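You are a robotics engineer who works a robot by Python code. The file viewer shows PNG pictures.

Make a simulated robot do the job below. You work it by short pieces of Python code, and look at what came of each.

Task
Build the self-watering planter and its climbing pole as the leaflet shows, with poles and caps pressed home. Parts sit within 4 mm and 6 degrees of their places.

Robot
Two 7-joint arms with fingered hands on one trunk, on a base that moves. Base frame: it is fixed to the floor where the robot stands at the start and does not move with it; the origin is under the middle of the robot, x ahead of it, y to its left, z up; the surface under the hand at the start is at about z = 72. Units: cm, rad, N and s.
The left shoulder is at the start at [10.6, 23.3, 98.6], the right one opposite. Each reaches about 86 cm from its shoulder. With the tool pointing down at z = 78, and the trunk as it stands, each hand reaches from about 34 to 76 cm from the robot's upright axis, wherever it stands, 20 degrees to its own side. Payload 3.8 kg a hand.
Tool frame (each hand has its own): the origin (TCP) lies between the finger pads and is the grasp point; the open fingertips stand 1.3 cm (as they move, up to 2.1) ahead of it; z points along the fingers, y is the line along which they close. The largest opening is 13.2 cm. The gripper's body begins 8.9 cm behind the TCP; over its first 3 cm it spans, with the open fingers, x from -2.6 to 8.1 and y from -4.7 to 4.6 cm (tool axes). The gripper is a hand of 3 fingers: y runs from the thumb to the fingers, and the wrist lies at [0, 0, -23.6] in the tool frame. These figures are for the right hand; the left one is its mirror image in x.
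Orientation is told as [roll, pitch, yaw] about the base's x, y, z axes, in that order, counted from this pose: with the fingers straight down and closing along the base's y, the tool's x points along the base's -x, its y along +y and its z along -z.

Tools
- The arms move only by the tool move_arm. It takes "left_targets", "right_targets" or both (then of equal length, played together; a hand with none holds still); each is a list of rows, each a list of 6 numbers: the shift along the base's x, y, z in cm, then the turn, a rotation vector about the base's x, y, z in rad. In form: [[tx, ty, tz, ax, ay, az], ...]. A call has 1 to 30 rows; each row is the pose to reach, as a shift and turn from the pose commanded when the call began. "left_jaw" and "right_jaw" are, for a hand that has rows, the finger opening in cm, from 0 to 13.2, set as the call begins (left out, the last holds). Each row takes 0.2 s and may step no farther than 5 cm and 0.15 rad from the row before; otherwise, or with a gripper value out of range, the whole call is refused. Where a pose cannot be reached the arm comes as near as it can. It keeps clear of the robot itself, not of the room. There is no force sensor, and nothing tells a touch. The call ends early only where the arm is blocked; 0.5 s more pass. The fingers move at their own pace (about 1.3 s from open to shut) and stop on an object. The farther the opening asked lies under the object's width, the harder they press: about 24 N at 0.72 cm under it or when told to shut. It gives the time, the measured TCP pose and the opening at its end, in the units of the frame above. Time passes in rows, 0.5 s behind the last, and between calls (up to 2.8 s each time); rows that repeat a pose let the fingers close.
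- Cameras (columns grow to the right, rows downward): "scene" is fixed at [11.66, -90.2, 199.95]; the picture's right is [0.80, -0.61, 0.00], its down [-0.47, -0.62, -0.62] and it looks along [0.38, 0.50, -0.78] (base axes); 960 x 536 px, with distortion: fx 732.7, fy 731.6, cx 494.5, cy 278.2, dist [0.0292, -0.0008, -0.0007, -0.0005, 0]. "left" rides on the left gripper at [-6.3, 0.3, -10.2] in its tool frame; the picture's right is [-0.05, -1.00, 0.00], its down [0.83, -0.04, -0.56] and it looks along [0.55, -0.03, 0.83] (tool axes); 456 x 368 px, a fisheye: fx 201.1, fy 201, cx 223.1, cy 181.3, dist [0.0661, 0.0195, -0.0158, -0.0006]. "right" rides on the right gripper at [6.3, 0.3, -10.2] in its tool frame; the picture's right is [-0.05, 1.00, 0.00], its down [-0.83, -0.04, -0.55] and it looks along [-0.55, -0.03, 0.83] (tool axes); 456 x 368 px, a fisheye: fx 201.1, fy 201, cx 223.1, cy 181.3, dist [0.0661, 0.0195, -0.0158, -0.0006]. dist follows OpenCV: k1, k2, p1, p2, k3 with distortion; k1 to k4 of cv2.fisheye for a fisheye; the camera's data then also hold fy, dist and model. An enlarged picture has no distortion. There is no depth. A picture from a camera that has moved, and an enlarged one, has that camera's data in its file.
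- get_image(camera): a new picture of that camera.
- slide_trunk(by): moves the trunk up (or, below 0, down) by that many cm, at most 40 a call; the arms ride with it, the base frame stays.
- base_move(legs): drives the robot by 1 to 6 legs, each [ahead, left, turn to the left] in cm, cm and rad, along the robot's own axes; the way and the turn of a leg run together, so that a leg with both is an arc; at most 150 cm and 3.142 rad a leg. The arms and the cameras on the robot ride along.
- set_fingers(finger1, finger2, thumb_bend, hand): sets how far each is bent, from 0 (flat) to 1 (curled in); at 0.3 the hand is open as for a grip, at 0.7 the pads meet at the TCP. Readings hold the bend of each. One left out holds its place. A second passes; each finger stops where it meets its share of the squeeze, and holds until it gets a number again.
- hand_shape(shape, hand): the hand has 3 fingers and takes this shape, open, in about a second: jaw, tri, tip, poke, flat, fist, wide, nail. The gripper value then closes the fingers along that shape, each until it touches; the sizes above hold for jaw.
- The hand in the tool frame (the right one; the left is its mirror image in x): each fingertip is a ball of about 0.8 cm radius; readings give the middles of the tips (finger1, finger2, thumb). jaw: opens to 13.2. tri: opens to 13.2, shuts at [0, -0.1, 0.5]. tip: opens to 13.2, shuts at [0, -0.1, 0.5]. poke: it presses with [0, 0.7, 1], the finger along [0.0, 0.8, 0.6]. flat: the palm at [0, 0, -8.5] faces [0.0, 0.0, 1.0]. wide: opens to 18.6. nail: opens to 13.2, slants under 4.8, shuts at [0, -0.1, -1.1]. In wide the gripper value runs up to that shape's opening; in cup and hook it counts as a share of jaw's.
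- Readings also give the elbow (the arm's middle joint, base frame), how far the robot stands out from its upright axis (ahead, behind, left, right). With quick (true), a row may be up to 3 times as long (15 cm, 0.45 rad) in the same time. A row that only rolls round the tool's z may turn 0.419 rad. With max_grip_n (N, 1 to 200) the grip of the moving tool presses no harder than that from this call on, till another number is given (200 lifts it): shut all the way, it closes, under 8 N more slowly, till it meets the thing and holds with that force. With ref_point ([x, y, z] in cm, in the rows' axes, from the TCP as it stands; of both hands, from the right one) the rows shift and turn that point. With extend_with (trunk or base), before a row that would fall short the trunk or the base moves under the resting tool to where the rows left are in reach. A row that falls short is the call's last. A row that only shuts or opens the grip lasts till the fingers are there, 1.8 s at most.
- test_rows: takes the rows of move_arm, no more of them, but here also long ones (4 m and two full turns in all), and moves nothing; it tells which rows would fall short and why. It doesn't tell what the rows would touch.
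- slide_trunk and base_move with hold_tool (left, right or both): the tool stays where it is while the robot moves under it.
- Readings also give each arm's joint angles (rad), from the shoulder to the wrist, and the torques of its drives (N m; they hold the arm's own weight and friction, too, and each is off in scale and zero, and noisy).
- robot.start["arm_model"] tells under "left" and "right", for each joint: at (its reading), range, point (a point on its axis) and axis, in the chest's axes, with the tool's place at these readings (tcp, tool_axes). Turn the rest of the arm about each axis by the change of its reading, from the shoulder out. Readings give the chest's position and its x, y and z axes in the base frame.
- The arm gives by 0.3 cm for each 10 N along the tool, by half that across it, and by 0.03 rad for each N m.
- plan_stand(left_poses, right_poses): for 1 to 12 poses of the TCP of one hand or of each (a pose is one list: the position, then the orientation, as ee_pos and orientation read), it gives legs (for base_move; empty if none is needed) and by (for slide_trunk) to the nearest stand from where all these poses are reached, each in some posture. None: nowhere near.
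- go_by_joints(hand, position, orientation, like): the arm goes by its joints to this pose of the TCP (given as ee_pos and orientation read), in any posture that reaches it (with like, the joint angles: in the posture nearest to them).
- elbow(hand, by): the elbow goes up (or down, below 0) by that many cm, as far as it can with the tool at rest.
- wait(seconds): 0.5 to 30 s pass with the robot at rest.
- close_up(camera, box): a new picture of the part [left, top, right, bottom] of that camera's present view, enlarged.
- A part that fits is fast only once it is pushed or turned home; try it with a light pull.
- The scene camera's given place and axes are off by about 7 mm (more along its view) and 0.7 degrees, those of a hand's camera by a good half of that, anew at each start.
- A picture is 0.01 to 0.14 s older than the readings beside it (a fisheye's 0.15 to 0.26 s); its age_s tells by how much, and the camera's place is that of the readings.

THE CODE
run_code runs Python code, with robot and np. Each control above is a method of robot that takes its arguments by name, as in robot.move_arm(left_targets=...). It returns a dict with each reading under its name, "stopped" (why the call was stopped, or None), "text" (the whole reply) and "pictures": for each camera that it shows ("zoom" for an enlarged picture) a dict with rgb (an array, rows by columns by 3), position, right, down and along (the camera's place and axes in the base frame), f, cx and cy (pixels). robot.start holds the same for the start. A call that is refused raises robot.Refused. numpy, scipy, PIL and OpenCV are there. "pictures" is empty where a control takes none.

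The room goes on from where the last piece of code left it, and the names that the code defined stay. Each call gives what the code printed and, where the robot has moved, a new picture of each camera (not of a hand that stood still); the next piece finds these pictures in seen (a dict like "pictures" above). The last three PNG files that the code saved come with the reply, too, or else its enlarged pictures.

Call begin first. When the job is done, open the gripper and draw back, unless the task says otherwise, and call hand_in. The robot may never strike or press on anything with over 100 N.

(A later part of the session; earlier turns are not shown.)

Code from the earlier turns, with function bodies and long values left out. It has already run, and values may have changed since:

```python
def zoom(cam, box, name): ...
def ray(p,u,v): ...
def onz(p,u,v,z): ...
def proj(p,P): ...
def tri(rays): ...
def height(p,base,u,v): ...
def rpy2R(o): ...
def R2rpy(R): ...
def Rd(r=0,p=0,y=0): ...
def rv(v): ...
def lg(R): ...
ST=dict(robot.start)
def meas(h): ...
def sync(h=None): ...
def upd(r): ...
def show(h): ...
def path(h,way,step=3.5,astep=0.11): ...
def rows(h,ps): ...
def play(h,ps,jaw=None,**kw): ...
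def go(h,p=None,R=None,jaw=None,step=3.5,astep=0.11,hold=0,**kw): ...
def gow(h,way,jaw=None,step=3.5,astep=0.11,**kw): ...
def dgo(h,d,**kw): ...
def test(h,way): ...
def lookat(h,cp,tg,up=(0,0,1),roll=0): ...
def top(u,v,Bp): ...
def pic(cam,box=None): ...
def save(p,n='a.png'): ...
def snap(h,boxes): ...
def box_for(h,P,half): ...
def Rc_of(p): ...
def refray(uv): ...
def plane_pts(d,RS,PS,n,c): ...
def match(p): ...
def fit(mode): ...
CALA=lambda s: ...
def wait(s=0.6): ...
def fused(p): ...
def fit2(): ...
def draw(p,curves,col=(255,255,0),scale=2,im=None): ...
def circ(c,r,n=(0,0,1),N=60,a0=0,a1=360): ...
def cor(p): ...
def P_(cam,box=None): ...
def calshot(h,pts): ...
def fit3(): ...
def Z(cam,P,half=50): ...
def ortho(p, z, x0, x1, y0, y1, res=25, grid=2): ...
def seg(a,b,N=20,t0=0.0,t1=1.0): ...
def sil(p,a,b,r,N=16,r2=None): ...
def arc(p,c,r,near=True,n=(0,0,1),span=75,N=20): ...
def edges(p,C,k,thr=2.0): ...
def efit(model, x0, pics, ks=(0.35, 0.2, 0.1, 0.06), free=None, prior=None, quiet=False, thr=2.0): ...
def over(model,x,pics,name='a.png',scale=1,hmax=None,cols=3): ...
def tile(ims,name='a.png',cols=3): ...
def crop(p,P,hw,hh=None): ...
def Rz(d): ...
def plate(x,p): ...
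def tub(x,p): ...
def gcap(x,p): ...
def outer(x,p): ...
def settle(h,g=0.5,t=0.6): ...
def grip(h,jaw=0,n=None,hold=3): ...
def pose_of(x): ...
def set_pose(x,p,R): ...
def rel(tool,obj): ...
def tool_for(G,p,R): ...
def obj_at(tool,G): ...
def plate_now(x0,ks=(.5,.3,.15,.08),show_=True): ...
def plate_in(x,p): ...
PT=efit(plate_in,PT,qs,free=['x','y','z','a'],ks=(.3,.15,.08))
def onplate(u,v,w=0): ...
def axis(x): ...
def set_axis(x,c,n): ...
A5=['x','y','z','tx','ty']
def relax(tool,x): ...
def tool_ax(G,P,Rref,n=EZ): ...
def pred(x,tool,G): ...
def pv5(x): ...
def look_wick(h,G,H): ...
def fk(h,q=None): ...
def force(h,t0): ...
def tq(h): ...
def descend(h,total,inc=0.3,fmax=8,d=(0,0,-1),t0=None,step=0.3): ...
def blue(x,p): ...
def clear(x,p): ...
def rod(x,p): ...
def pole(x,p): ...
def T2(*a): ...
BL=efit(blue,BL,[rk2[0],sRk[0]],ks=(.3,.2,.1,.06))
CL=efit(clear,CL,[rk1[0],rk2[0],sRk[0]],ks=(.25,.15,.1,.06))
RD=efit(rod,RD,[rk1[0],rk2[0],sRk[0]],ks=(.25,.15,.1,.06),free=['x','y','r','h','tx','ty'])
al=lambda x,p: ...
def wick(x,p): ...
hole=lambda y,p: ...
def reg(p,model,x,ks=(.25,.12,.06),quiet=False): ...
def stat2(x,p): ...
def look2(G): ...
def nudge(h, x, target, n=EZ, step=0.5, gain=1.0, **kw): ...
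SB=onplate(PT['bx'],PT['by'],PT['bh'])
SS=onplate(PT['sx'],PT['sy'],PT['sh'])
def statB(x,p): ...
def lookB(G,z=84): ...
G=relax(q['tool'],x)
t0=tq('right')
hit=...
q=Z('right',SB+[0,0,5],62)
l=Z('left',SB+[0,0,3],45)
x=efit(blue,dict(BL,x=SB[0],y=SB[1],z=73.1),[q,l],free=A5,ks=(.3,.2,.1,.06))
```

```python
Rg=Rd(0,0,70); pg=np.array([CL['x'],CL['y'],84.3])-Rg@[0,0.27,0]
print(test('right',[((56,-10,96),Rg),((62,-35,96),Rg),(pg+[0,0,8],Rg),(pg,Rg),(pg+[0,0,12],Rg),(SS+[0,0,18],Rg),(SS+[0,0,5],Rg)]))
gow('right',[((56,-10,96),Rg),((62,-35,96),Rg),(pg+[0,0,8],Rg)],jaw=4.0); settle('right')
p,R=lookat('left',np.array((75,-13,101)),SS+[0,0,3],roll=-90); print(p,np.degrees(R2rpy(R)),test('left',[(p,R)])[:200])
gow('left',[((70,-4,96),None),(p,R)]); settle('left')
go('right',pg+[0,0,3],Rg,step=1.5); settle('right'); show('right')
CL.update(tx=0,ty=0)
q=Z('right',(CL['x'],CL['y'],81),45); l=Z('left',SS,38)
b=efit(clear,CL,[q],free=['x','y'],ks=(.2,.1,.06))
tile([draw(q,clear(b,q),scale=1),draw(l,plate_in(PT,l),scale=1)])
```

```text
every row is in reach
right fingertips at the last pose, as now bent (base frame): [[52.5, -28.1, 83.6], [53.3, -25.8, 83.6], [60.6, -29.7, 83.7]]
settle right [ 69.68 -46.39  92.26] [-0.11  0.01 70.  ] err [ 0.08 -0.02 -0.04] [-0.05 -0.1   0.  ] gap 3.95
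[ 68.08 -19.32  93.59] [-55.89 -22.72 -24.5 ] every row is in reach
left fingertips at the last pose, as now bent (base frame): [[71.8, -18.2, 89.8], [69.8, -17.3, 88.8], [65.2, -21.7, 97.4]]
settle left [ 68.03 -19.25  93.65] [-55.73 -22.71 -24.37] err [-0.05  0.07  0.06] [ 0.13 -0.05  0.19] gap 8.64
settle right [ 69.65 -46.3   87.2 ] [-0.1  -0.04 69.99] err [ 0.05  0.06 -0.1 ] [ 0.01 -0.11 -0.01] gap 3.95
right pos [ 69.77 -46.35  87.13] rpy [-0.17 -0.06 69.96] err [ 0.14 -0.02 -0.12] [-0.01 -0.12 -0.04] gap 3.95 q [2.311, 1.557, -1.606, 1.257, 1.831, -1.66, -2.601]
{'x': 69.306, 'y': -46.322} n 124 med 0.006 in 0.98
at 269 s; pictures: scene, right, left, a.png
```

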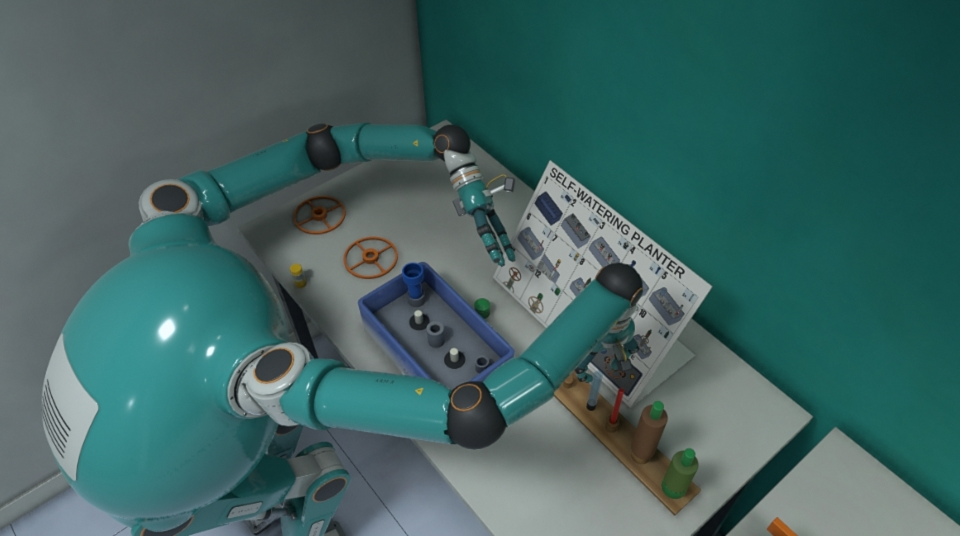

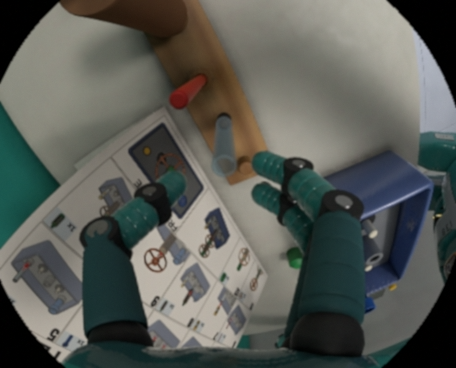

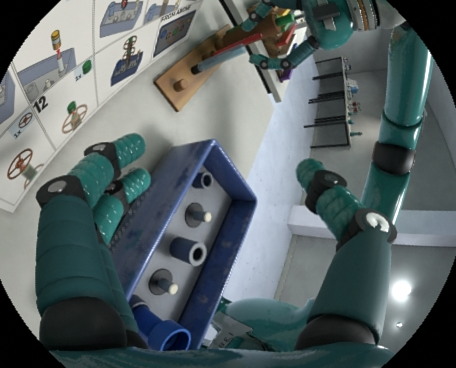

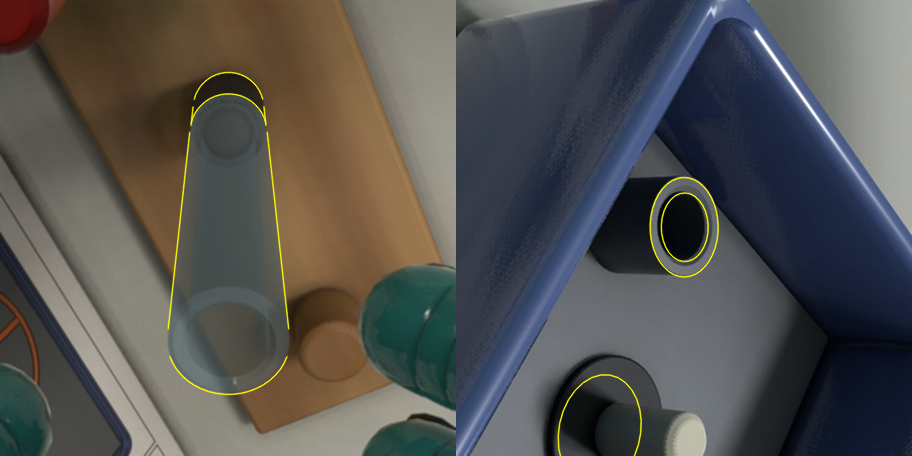

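```python
pg=np.array([69.33,-46.30,84.3])-Rg@[0,0.27,0]
go('right',pg,Rg,step=1,jaw=3.3); settle('right')
grip('right',0,n=12)
t0=tq('right'); descend('right',2.0,1.0,10,d=(0,0,1),t0=t0,step=.4)
dgo('right',(0,0,3),step=0.7); c=settle('right')
P=(69.3,-46.3,85)
q=Z('right',P,48); l=Z('left',(69.3,-46.3,82),40); s=Z('scene',(69.3,-46.3,82),50)
x=efit(clear,dict(CL,z=CL['z']+5),[q,s],free=A5,ks=(.4,.2,.1,.06)); G=relax(q['tool'],x); print(G)
tile([draw(p,clear(x,p),scale=1) for p in (q,l,crop(s,(69.3,-46.3,81),228))])
```

```text
settle right [ 69.72 -46.38  84.39] [-0.08 -0.05 70.01] err [0.13 0.01 0.09] [ 0.01 -0.1   0.01] gap 3.37
grip 0.88 [[1.22, 0.86, 0.48], [-1.2, 1.24, 0.55], [-0.01, -1.2, 0.37]] [0.7, 0.67, 0.67]
  1.00 pos [ 69.52 -46.48  85.4 ] err [-0.13 -0.09  0.06] F [ 0.3  0.5 -0.6] gap 0.88
  2.00 pos [ 69.55 -46.59  86.43] err [-0.1  -0.2   0.09] F [-0.2 -0.8  0.2] gap 0.88
settle right [ 69.57 -46.48  89.49] [-0.13 -0.06 70.  ] err [-0.08 -0.09  0.15] [ 0.  -0.1 -0. ] gap 0.89
{'x': 69.449, 'y': -46.407, 'z': 78.149, 'tx': -0.678, 'ty': 0.856} n 226 med 0.012 in 0.91
(array([-0.01,  0.17, 11.34]), array([-0.01,  0.01, -1.  ]))
at 277 s; pictures: scene, right, a.png
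```

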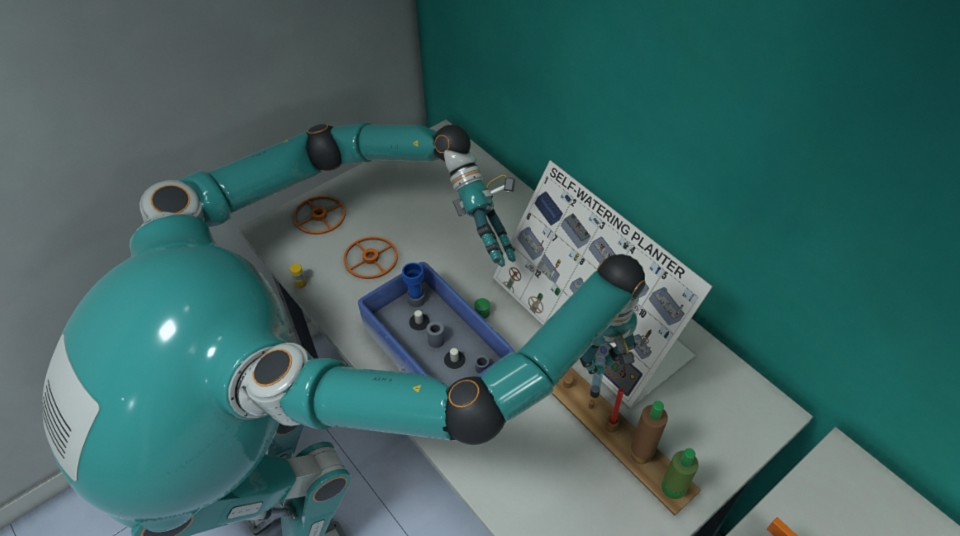

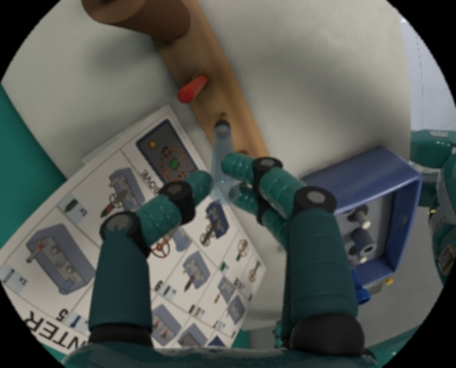

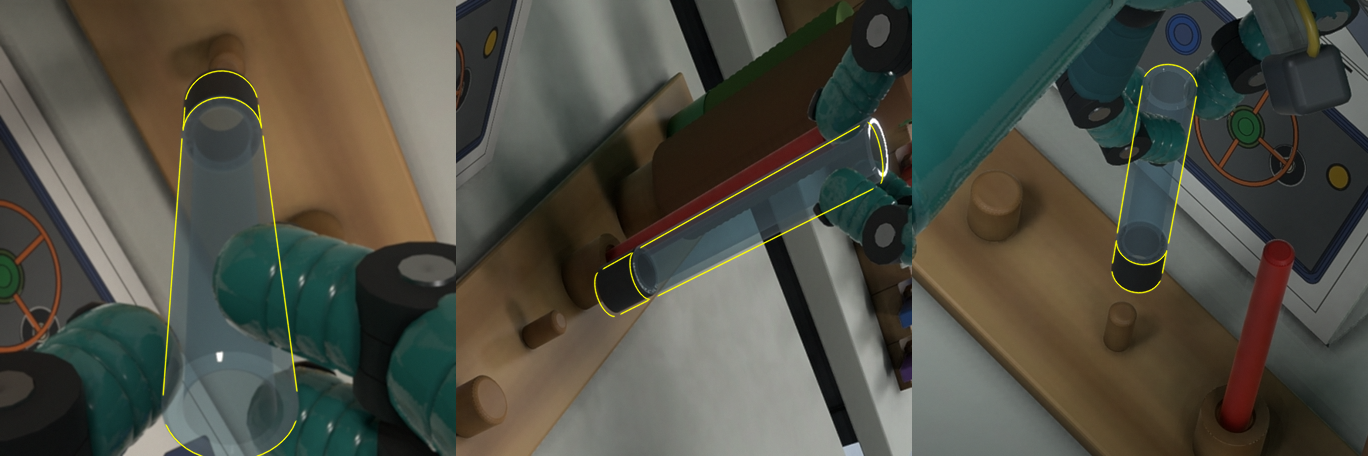

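```python
Rr=Rd(0,0,-30)
way=[tool_ax(G,(68,-45,85),Rg),tool_ax(G,(58,-37,85),Rd(0,0,30)),tool_ax(G,SS+[0,0,5.5],Rr)]; print(test('right',way)[:100])
gow('right',way,step=2.5,astep=.08); settle('right')
go('right',*tool_ax(G,SS+[0,0,1.5],Rr),step=1.2); c=settle('right'); show('right')
def statS(x,p):
    C=plate(x,p); c=onplate(x['sx'],x['sy'],0)+np.array([x[k]-PT[k] for k in 'xyz'])
    return [C[10],C[6]]+sil(p,c+[0,0,1.2],c+[0,0,x['sh']-.1],x['sr'],10)
def lookS(G,model,X0,z=84,use_scene=False):
    P=np.array([SS[0],SS[1],z])
    q=reg(Z('right',P,55),statS,PT); l=reg(Z('left',P,58),statS,PT); ps=[q,l]
    if use_scene: ps.append(crop(reg(Z('scene',P,50),statS,PT),P,228))
    x0=pred(X0,q['tool'],G); print('pred',pv5(x0))
    x=efit(model,x0,ps,free=A5,ks=(.3,.2,.1,.06))
    tile([draw(p,model(x,p)+statS(PT,p),scale=1) for p in ps]); return x,q
x,q=lookS(G,clear,CL); print(SS)
```

```text
every row is in reach
right fingertips at the last pose, as now bent (base frame): [[55.7, -27.1, 95
settle right [ 56.23 -28.52  95.83] [  0.8   -0.56 -29.83] err [-0.11 -0.08 -0.04] [0.04 0.06 0.17] gap 0.81
settle right [ 56.29 -28.45  91.93] [  0.89  -0.56 -29.85] err [-0.06 -0.01  0.06] [0.12 0.02 0.16] gap 0.81
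right pos [ 56.34 -28.32  92.01] rpy [  0.8   -0.57 -29.79] err [0.02 0.12 0.11] [-0.02  0.04  0.13] gap 0.81 q [2.597, 1.665, -1.6, 2.042, 2.005, -1.682, -0.127]
reg right [-0.07  0.05 -0.02]
reg left [ 0.01 -0.07 -0.06]
pred [ 56.64 -28.26  80.61   0.02  -0.13]
{'x': 56.594, 'y': -28.46, 'z': 80.697, 'tx': -0.172, 'ty': 1.399} n 199 med 0.009 in 0.95
[ 56.63 -28.23  79.03]
at 285 s; pictures: scene, right, a.png
```

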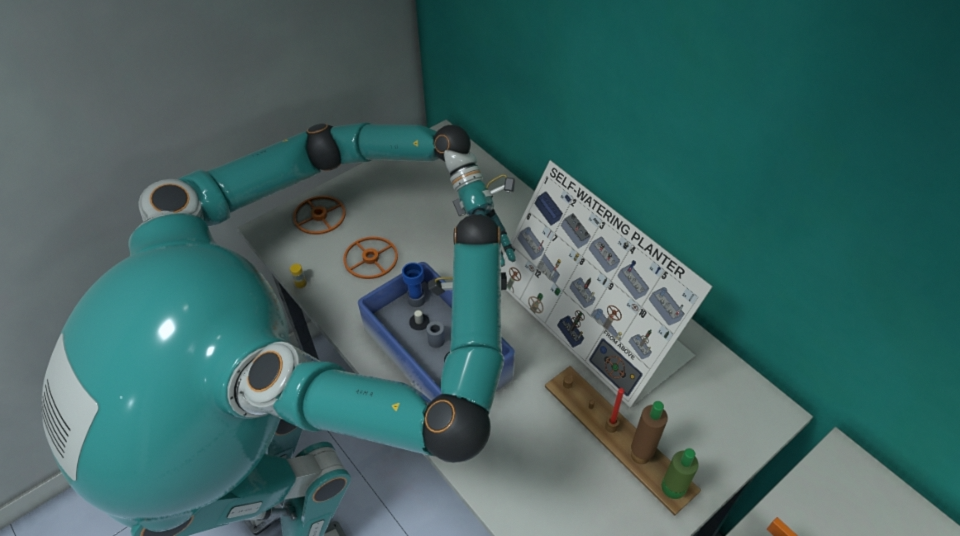

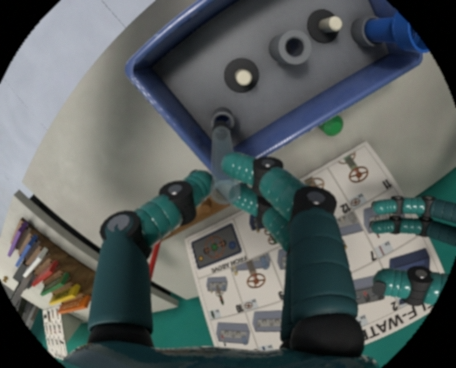

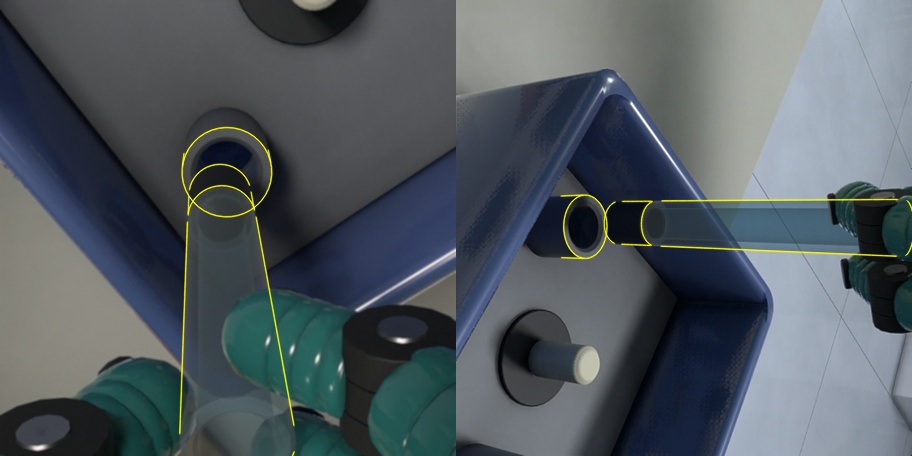

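```python
G=relax(q['tool'],x); nudge('right',x,SS+[0,0,0.5],hold=1); wait()
x,q=lookS(G,clear,CL); G=relax(q['tool'],x)
if np.hypot(x['x']-SS[0],x['y']-SS[1])<0.15:
    nudge('right',x,SS+[0,0,0.25],hold=1)
    t0=tq('right'); hit=descend('right',2.4,0.3,3.5,t0=t0); wait()
    x,q=lookS(G,clear,CL)
```

```text
reg right [-0.01 -0.05 -0.05]
reg left [ 0.02 -0.05 -0.02]
pred [ 56.73 -28.18  79.57  -0.19   0.06]
{'x': 56.757, 'y': -28.196, 'z': 79.528, 'tx': -0.241, 'ty': 0.096} n 189 med 0.007 in 0.93
  0.30 pos [ 56.5  -28.43  90.05] err [ 0.2   0.1  -0.14] F [-0.3 -0.1 -0.4] gap 0.81
  0.60 pos [ 56.42 -28.4   89.9 ] err [0.12 0.13 0.01] F [ 0.3  0.1 -0.6] gap 0.81
  0.90 pos [ 56.52 -28.37  89.65] err [0.22 0.16 0.06] F [-0.   0.6 -1.4] gap 0.81
  1.20 pos [ 56.41 -28.51  89.31] err [0.11 0.02 0.02] F [-0.3 -0.1 -0. ] gap 0.81
  1.50 pos [ 56.41 -28.6   88.97] err [ 0.11 -0.07 -0.02] F [ 0.3  0.  -1.2] gap 0.81
  1.80 pos [ 56.36 -28.59  88.73] err [ 0.06 -0.06  0.04] F [ 0.4 -0.2 -0.6] gap 0.81
  2.10 pos [ 56.39 -28.6   88.47] err [ 0.09 -0.07  0.08] F [ 0.1  0.1 -0.5] gap 0.81
  2.40 pos [ 56.31 -28.54  88.16] err [ 0.01 -0.01  0.07] F [ 0.   0.4 -0.3] gap 0.81
reg right [-0.05  0.04 -0.07]
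reg left [ 0.   -0.07 -0.06]
pred [ 56.6  -28.33  76.94  -0.25   0.05]
{'x': 56.677, 'y': -28.288, 'z': 76.864, 'tx': -0.686, 'ty': -0.21} n 175 med 0.011 in 0.80
at 292 s; pictures: scene, right, a.png
```

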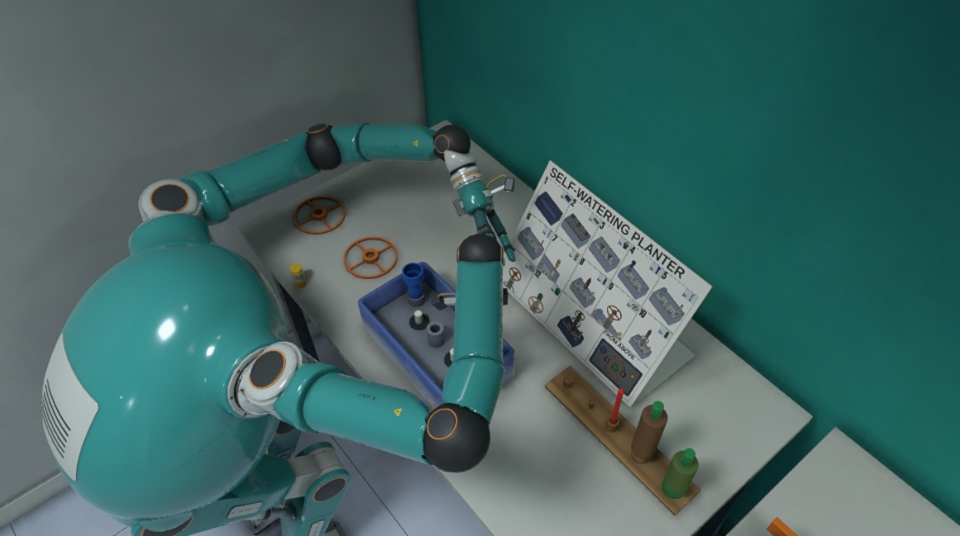

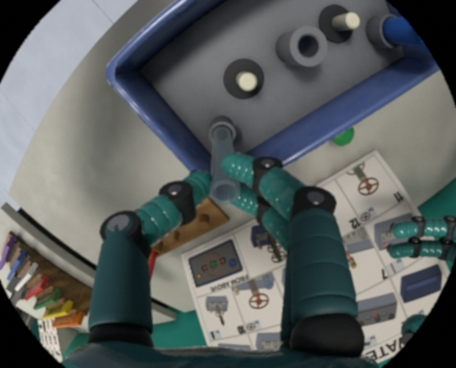

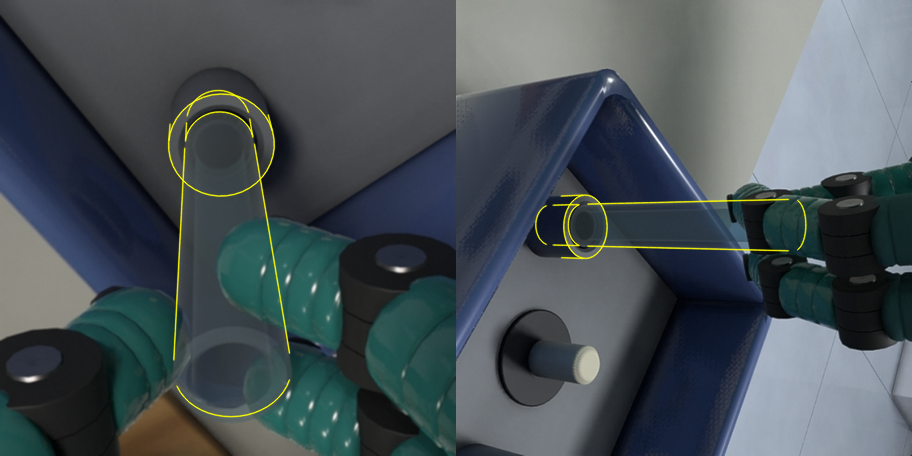

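```python
dgo('right',(0.06,0.08,-0.3),hold=1)
hit=descend('right',2.8,0.4,4,t0=t0)
if not hit: hit=descend('right',1.4,0.2,6,t0=t0)
wait(); x,q=lookS(G,clear,CL,z=82)
```

```text
0.40 pos [ 56.34 -28.52  87.51] err [-0.02 -0.07  0.12] F [ 0.1 -0.1  0.7] gap 0.81
  0.80 pos [ 56.47 -28.48  87.03] err [ 0.11 -0.03  0.04] F [ 0.7 -0.2 -0.6] gap 0.81
  1.20 pos [ 56.35 -28.45  86.62] err [-0.01 -0.    0.03] F [-0.4  0.6 -1. ] gap 0.81
  1.60 pos [ 56.5  -28.3   86.22] err [0.14 0.15 0.03] F [ 0.8 -0.  -0.2] gap 0.85
  2.00 pos [ 56.45 -28.32  85.84] err [0.09 0.13 0.05] F [ 0.3 -0.  -0.8] gap 0.82
  2.40 pos [ 56.35 -28.43  85.43] err [-0.01  0.02  0.04] F [ 0.3 -0.  -0.3] gap 0.82
  2.80 pos [ 56.44 -28.46  85.01] err [ 0.08 -0.01  0.02] F [ 0.3 -0.3 -0. ] gap 0.82
  0.20 pos [ 56.47 -28.47  84.74] err [ 0.11 -0.02 -0.05] F [ 0.3  0.2 -0.4] gap 0.82
  0.40 pos [ 56.53 -28.44  84.72] err [0.17 0.01 0.13] F [ 0.5  0.  -2.3] gap 0.82
  0.60 pos [ 56.53 -28.42  84.69] err [0.17 0.03 0.3 ] F [-0.1  0.2  1.6] gap 0.82
  0.80 pos [ 56.55 -28.49  84.52] err [ 0.19 -0.04  0.33] F [0.3 0.4 6.9] gap 0.83
reg right [ 0.03 -0.03 -0.02]
reg left [-0.   -0.07 -0.07]
pred [ 56.74 -28.21  73.21  -0.44   0.11]
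{'x': 56.591, 'y': -28.143, 'z': 73.28, 'tx': 0.519, 'ty': -0.617} n 130 med 0.015 in 0.80
at 300 s; pictures: scene, right, a.png
```

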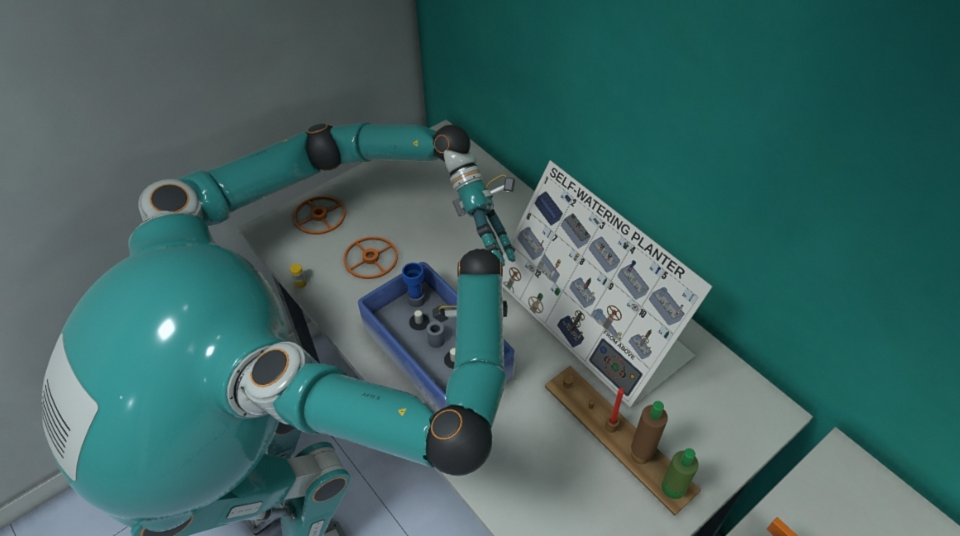

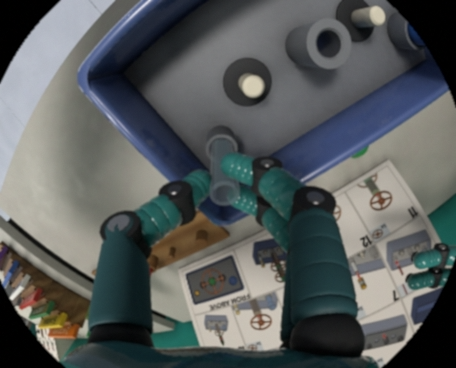

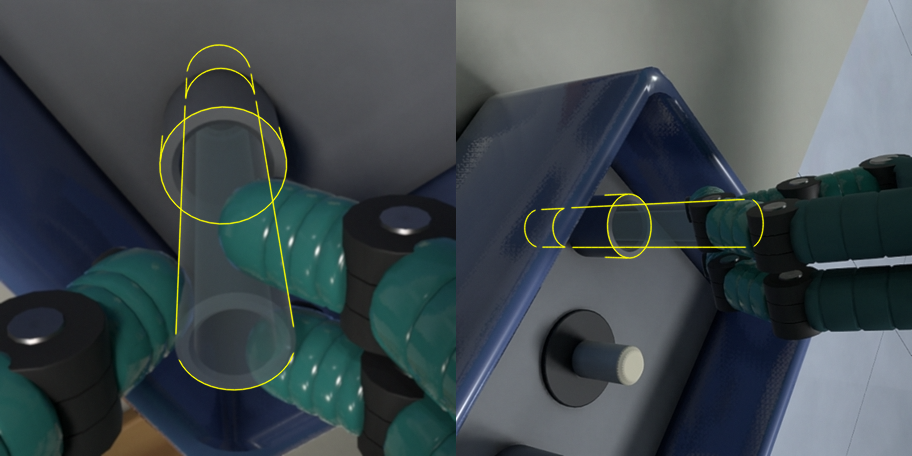

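```python
dgo('right',(0,0,0.3),step=.3)
go('right',jaw=3.5,hold=3); dgo('right',(0,0,5),step=1.2); c=settle('right')
def cleartop(x,p):
    c,e=axis(x)
    return sil(p,c+e*6.6,c+e*(x['h']-.2),x['r'],24)+[arc(p,c+e*x['h'],x['r'],False,e,span=85)]
P=np.array([SS[0],SS[1],82])
q=reg(Z('right',P,45),statS,PT); l=reg(Z('left',P,45),statS,PT)
CT=efit(cleartop,dict(CL,x=SS[0],y=SS[1],z=73.25),[q,l],free=A5,ks=(.25,.15,.1,.06)); c_,e_=axis(CT); MT=c_+e_*CT['h']; print('mouth',MT)
im=[draw(p,cleartop(CT,p),scale=1) for p in (q,l)]
Rg=Rd(0,0,-80); pg=np.array([69.59,-51.77,86.5])-Rg@[-0.6,0.0,0]
way=[((57,-32,96),Rd(0,0,-50)),(pg+[0,0,10],Rg)]; print(test('right',way+[(pg,Rg),(pg+[0,0,13],Rg),(MT+[0,0,15],Rd(0,0,-40))])[:300])
gow('right',way); settle('right')
go('right',pg+[0,0,2.8],Rg,step=1.5); settle('right'); show('right')
q=Z('right',(69.6,-51.8,83),45); s=Z('scene',(69.6,-51.8,84),50)
b=efit(rod,RD,[q,s],free=['x','y','tx','ty'],ks=(.2,.1,.06))
tile(im+[draw(q,rod(b,q),scale=1),crop(s,(69.6,-51.8,85),228)],cols=4)
```

```text
settle right [ 56.53 -28.52  89.55] [  2.14   0.01 -29.76] err [ 0.17 -0.07  0.06] [-0.07 -0.53  0.17] gap 3.54
reg right [ 0.07 -0.05 -0.03]
reg left [ 0.02 -0.05 -0.03]
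{'x': 56.726, 'y': -28.203, 'z': 73.356, 'tx': -0.499, 'ty': -0.033} n 140 med 0.005 in 0.96
mouth [ 56.62 -28.21  85.2 ]
every row is in reach
right fingertips at the last pose, as now bent (base frame): [[57.3, -25.5, 99.7], [59.1, -27.1, 99.7], [54.9, -30.3, 99.8]]
settle right [ 69.36 -51.31  96.45] [ -0.    -0.   -80.23] err [-0.12 -0.13 -0.05] [-0.    0.   -0.23] gap 3.54
settle right [ 69.41 -51.19  89.17] [  0.06   0.01 -80.3 ] err [-0.08 -0.01 -0.13] [ 0.02 -0.05 -0.3 ] gap 3.54
right pos [ 69.5  -51.07  89.24] rpy [  0.06   0.   -80.27] err [0.05 0.11 0.  ] [ 0.   -0.03 -0.12] gap 3.54 q [2.393, 1.553, -1.705, 1.086, 1.843, -1.696, -0.147]
{'x': 69.604, 'y': -51.77, 'tx': -0.282, 'ty': -0.161} n 164 med 0.012 in 0.91
at 310 s; pictures: scene, right, a.png
```

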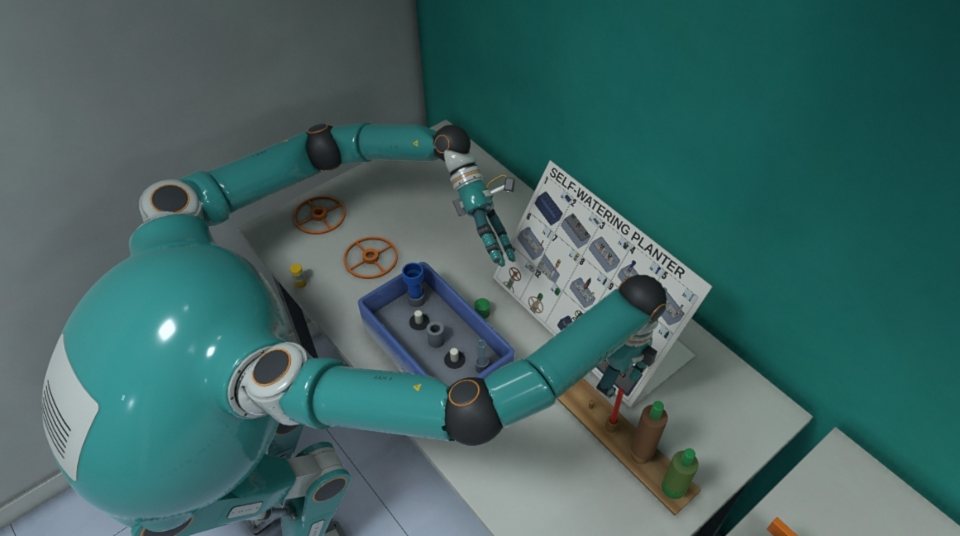

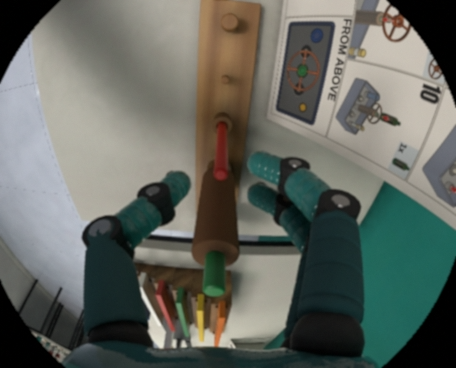

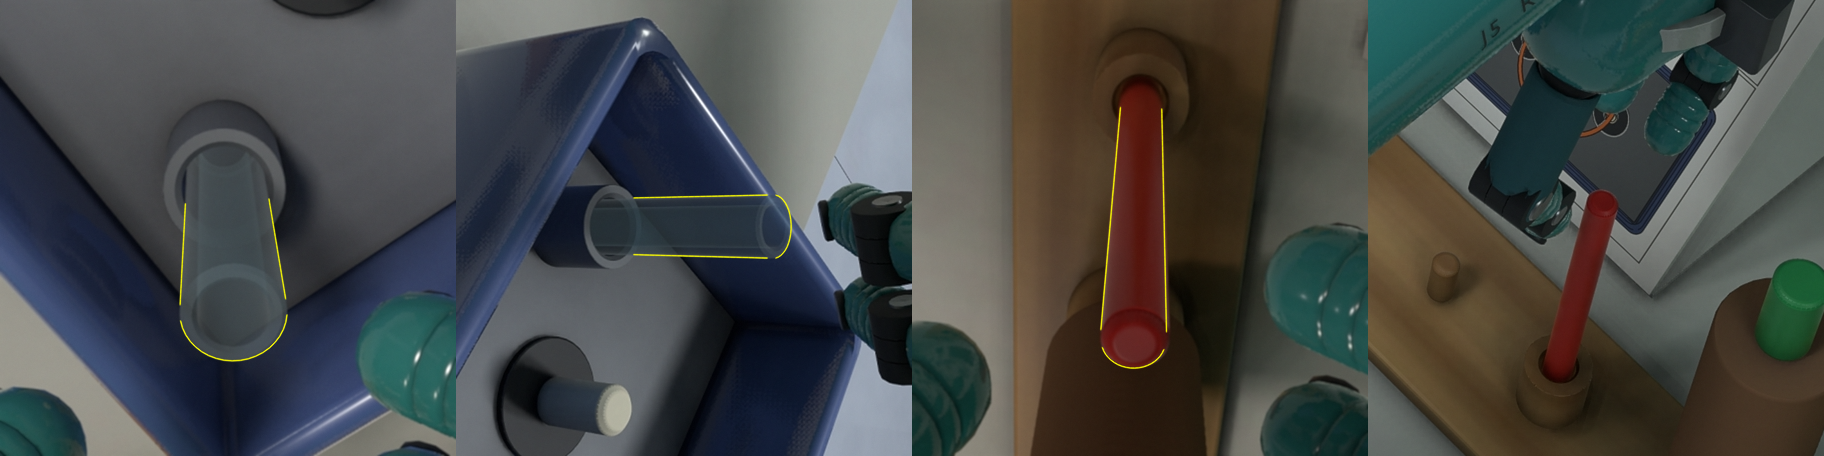

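```python
def fingers(h,**kw):
    upd(robot.set_fingers(hand=h,**kw)); print('tips',ST[h+'_fingertips'],ST[h+'_bend'],ST[h+'_finger_gap'])
dgo('right',(0,0,1),max_grip_n=8)
fingers('right',finger1=0.5,finger2=0.62,thumb_bend=0.62)
fingers('right',finger2=0.69,thumb_bend=0.69)
fingers('right',finger2=0.73,thumb_bend=0.73)
fingers('right',finger2=0.63,thumb_bend=0.63)
save(np.zeros((8,8,3),np.uint8))
```

```text
tips [[1.16, 4.11, 0.47], [-1.18, 2.06, 0.44], [0.06, -2.31, 0.45]] [0.5, 0.62, 0.62] 4.92
tips [[1.16, 4.11, 0.47], [-1.21, 1.2, 0.5], [0.0, -1.15, 0.41]] [0.5, 0.67, 0.68] 3.84
tips [[1.16, 4.11, 0.47], [-1.15, 0.48, 0.28], [0.06, -0.39, 0.16]] [0.5, 0.72, 0.72] 3.25
tips [[1.16, 4.11, 0.47], [-1.26, 1.67, 0.46], [0.0, -2.06, 0.44]] [0.5, 0.65, 0.63] 4.71
at 315 s; pictures: scene, right, a.png
```

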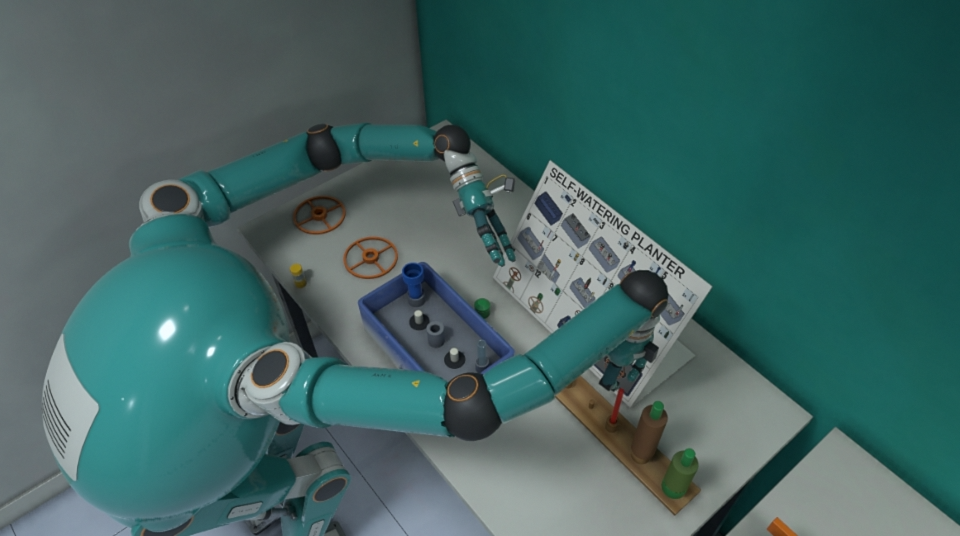

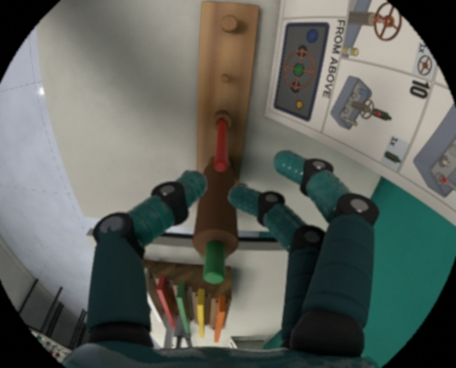

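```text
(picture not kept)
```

```python
fingers('right',finger2=0.60,thumb_bend=0.61)
pg=np.array([69.56,-51.80,86.3])-Rg@[-0.6,0.0,0]
go('right',pg,Rg,step=1); settle('right',g=0.3)
fingers('right',finger2=0.655,thumb_bend=0.655)
q0=Z('right',(69.6,-51.8,85),45)
fingers('right',finger2=0.74,thumb_bend=0.74); wait(1); print(ST['right_fingertips'],ST['right_bend'])
dgo('right',(0,0,1.0),step=.3); c=settle('right',g=0)
q=Z('right',(69.6,-51.8,84),45); s=Z('scene',(69.6,-51.8,84),50)
x=efit(rod,dict(RD,z=74),[q,s],free=A5,ks=(.3,.2,.1,.06)); print(ST['right_fingertips'],ST['right_bend'])
tile([q0,draw(q,rod(x,q),scale=1),draw(crop(s,(69.6,-51.8,83),228),rod(x,s),scale=1)],cols=4)
```

```text
tips [[1.16, 4.11, 0.47], [-1.22, 2.54, 0.51], [0.03, -2.42, 0.39]] [0.5, 0.6, 0.61] 5.1
settle right [ 69.29 -51.23  86.37] [ -0.1   -0.1  -79.74] err [-0.16 -0.02  0.07] [-0.12  0.08  0.26] gap 5.08
tips [[1.16, 4.11, 0.47], [-1.2, 1.78, 0.61], [-0.06, -1.81, 0.43]] [0.5, 0.64, 0.65] 4.46
tips [[1.16, 4.11, 0.47], [-1.26, 1.11, 0.42], [0.0, -0.88, 0.26]] [0.5, 0.69, 0.69] 3.66
[[1.16, 4.11, 0.47], [-1.24, 1.07, 0.28], [0.0, -0.88, 0.26]] [0.5, 0.69, 0.69]
settle right [ 69.44 -51.02  87.39] [ -0.06  -0.09 -79.68] err [0.03 0.19 0.07] [-0.06  0.02  0.24] gap 3.68
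{'x': 69.7, 'y': -51.774, 'z': 74.02, 'tx': -0.163, 'ty': 0.625} n 161 med 0.010 in 0.88
[[1.16, 4.11, 0.47], [-1.24, 1.07, 0.28], [0.0, -0.88, 0.26]] [0.5, 0.69, 0.69]
at 322 s; pictures: scene, right, a.png
```

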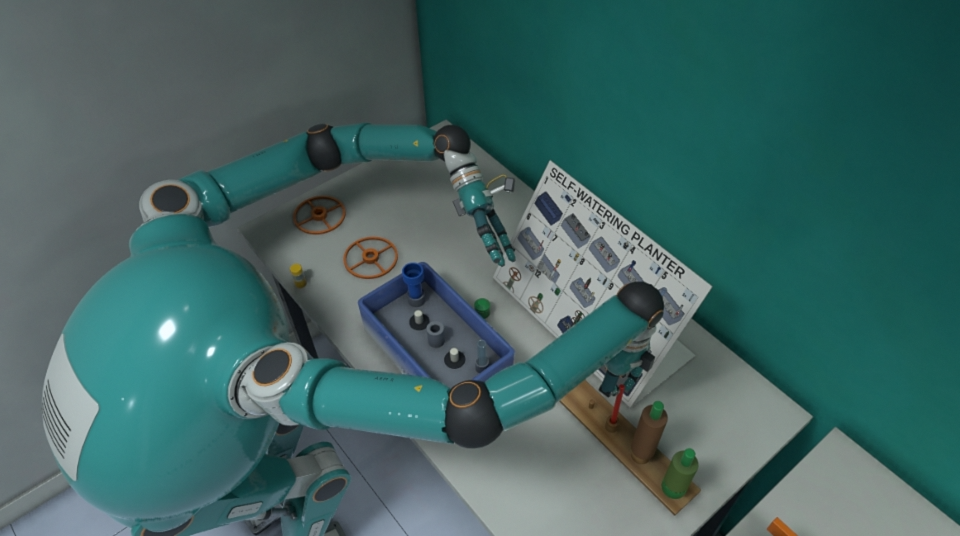

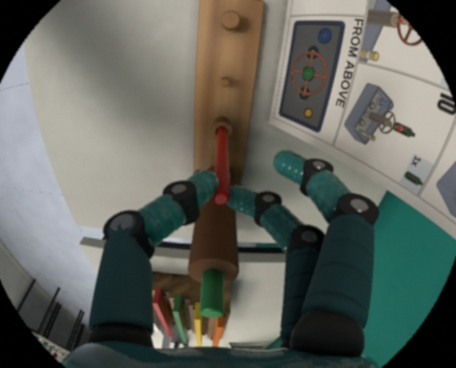

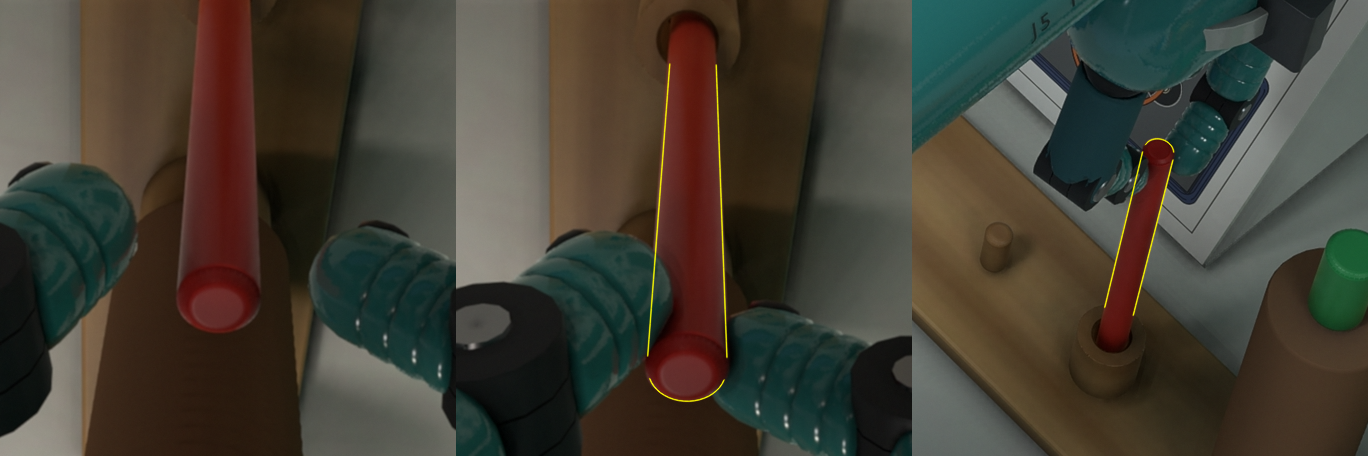

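```python
dgo('right',(0,0,3.2),step=.4); c=settle('right',g=0.3); wait(1)
q=Z('right',(69.6,-51.8,85),45); s=Z('scene',(69.6,-51.8,84),50)
x=efit(rod,dict(x,z=x['z']+3.2),[q,s],free=A5,ks=(.4,.2,.1,.06)); print(ST['right_fingertips'],ST['right_bend'])
def rod2(x,p):
    c,e=axis(x)
    return sil(p,c+e*.3,c+e*(x['h']-.3),x['r'],40)+[arc(p,c+e*(x['h']-.05),x['r']-.02,False,e),arc(p,c+e*.05,x['r']-.02,True,e)]
x=efit(rod2,x,[q,s],free=A5+['h'],ks=(.3,.2,.1,.06)); G=relax(q['tool'],x); print(G); RD2=dict(x)
tile([draw(q,rod2(x,q),scale=1),draw(crop(s,(69.6,-51.8,83),228),rod2(x,s),scale=1)],cols=4)
```

```text
settle right [ 69.54 -51.14  90.46] [ -0.13  -0.1  -79.72] err [ 0.14  0.08 -0.06] [-0.09  0.09  0.2 ] gap 3.68
{'x': 69.863, 'y': -51.757, 'z': 77.092, 'tx': -0.413, 'ty': 0.391} n 146 med 0.011 in 0.88
[[1.16, 4.11, 0.47], [-1.24, 1.07, 0.28], [0.0, -0.88, 0.26]] [0.5, 0.69, 0.69]
{'x': 69.862, 'y': -51.766, 'z': 77.222, 'tx': -0.403, 'ty': 0.457, 'h': 13.642} n 225 med 0.010 in 0.91
(array([-0.65,  0.24, 13.23]), array([ 0.01, -0.01, -1.  ]))
at 326 s; pictures: scene, right, a.png
```

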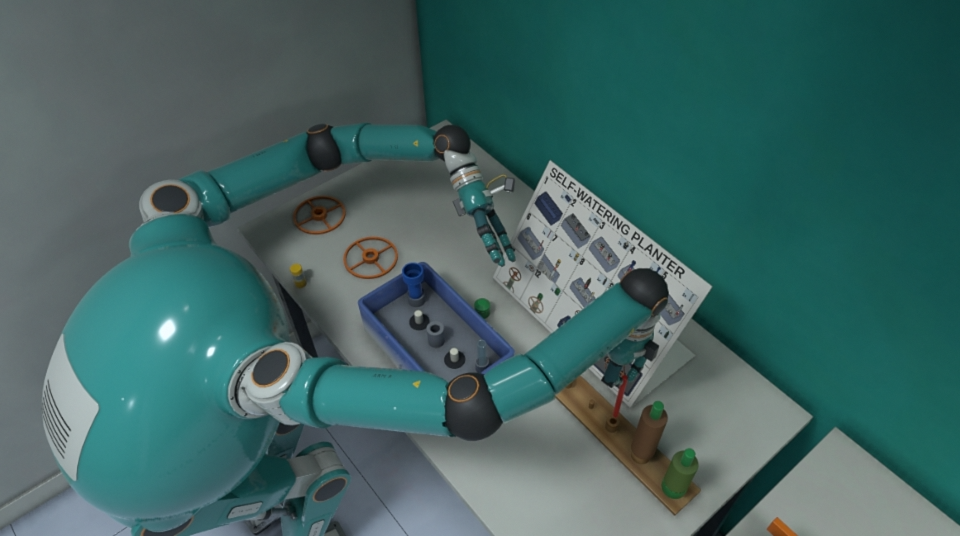

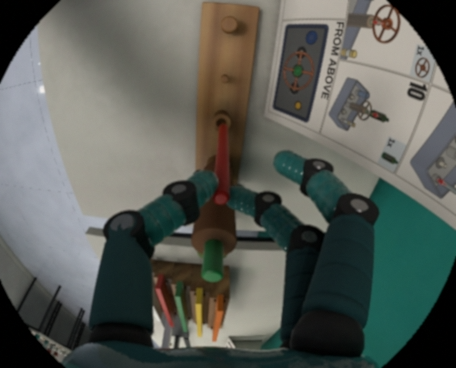

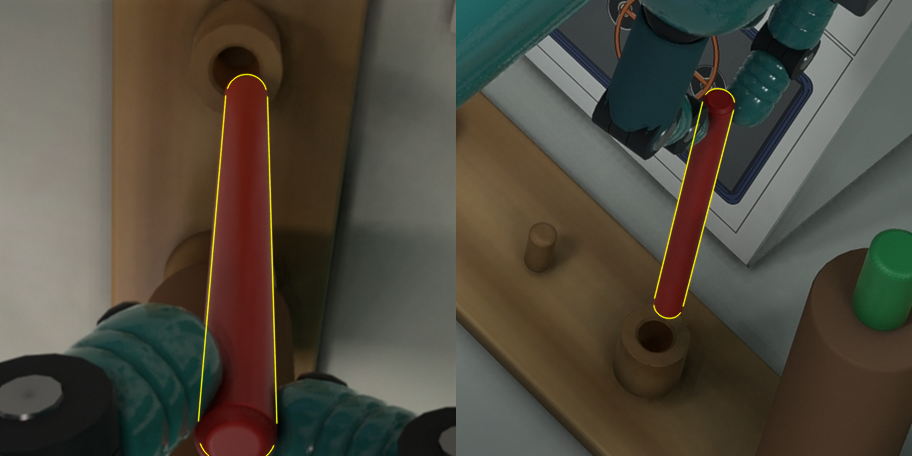

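```python
Rr=Rd(0,0,-40)
way=[tool_ax(G,(68,-50,87),Rg),tool_ax(G,(60,-38,87.5),Rd(0,0,-55)),tool_ax(G,MT+[0,0,2.2],Rr)]; t=test('right',way); print(t[:200])
assert 'every row' in t
gow('right',way,step=1.3,astep=.05); settle('right',t=1.0); show('right')
def lookR(G,z=88):
    P=np.array([MT[0],MT[1],z])
    q=reg(Z('right',P,45),cleartop,CT); l=reg(Z('left',P,58),cleartop,CT); ps=[q,l]
    x0=pred(RD2,q['tool'],G); print('pred',pv5(x0))
    x=efit(rod2,x0,ps,free=A5,ks=(.5,.3,.2,.1,.06))
    tile([draw(p,rod2(x,p)+cleartop(CT,p),scale=1) for p in ps]); return x,q
x,q=lookR(G); print(MT)
```

```text
every row is in reach
right fingertips at the last pose, as now bent (base frame): [[57.9, -24.0, 100.2], [57.8, -27.8, 100.4], [55.6, -28.6, 100.4]]
settle right [ 56.06 -27.93 100.76] [ -0.41   0.68 -40.04] err [-0.06  0.03  0.12] [ 0.2   0.18 -0.04] gap 3.68
right pos [ 56.15 -27.91 100.76] rpy [ -0.4    0.69 -39.99] err [0.07 0.03 0.06] [0.12 0.09 0.03] gap 3.68 q [2.74, 1.564, -1.538, 1.838, 2.129, -1.906, 0.047]
reg right [-0.05 -0.04 -0.01]
reg left [0.11 0.02 0.02]
pred [ 56.57 -28.09  87.53   0.19  -0.21]
{'x': 56.617, 'y': -28.128, 'z': 87.496, 'tx': -0.073, 'ty': -0.112} n 146 med 0.012 in 0.99
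[ 56.62 -28.21  85.2 ]
at 333 s; pictures: scene, right, a.png
```

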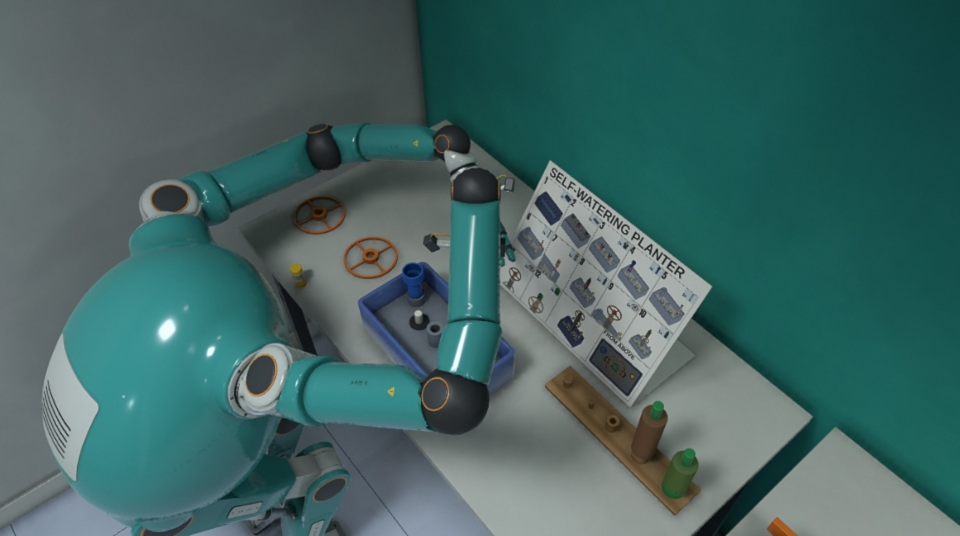

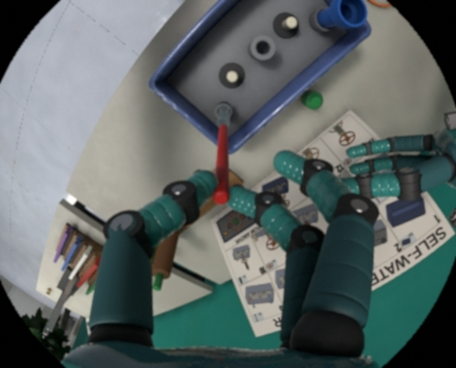

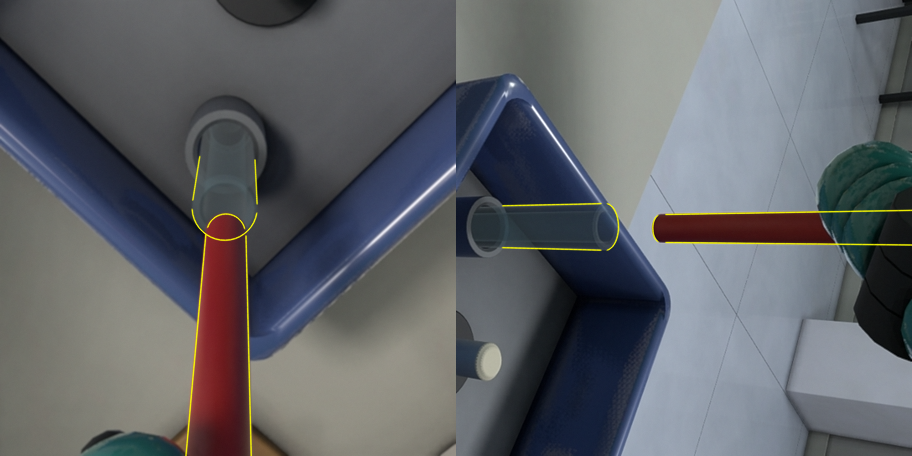

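```python
G=relax(q['tool'],x); nudge('right',x,MT+[0,0,0.45],hold=1); wait()
x,q=lookR(G,87); G=relax(q['tool'],x)
if np.hypot(x['x']-MT[0],x['y']-MT[1])<0.13:
    nudge('right',x,MT+[0,0,0.2],hold=1)
    t0=tq('right'); hit=descend('right',1.0,0.25,3.0,t0=t0); wait()
    x,q=lookR(G,87)
```

```text
reg right [ 0.02  0.03 -0.12]
reg left [0.11 0.03 0.01]
pred [ 56.73 -28.17  85.67  -0.08  -0.14]
{'x': 56.73, 'y': -28.176, 'z': 85.671, 'tx': -0.073, 'ty': -0.158} n 160 med 0.010 in 0.99
  0.25 pos [ 56.12 -28.07  98.39] err [ 0.1  -0.08  0.07] F [ 0.4 -0.1 -0.9] gap 3.68
  0.50 pos [ 56.24 -27.95  98.1 ] err [0.22 0.04 0.03] F [ 0.  -0.1 -0.8] gap 3.68
  0.75 pos [ 56.21 -28.    97.71] err [ 0.19 -0.01 -0.11] F [ 0.3 -0.1 -0.5] gap 3.68
  1.00 pos [ 56.23 -28.14  97.73] err [ 0.21 -0.15  0.16] F [0.4 0.1 0.5] gap 3.68
reg right [ 0.07 -0.07 -0.21]
reg left [0.13 0.03 0.01]
pred [ 56.53 -28.4   84.61   0.25   0.26]
{'x': 56.559, 'y': -28.295, 'z': 85.012, 'tx': 0.147, 'ty': -0.236} n 156 med 0.012 in 0.95
at 338 s; pictures: scene, right, a.png
```

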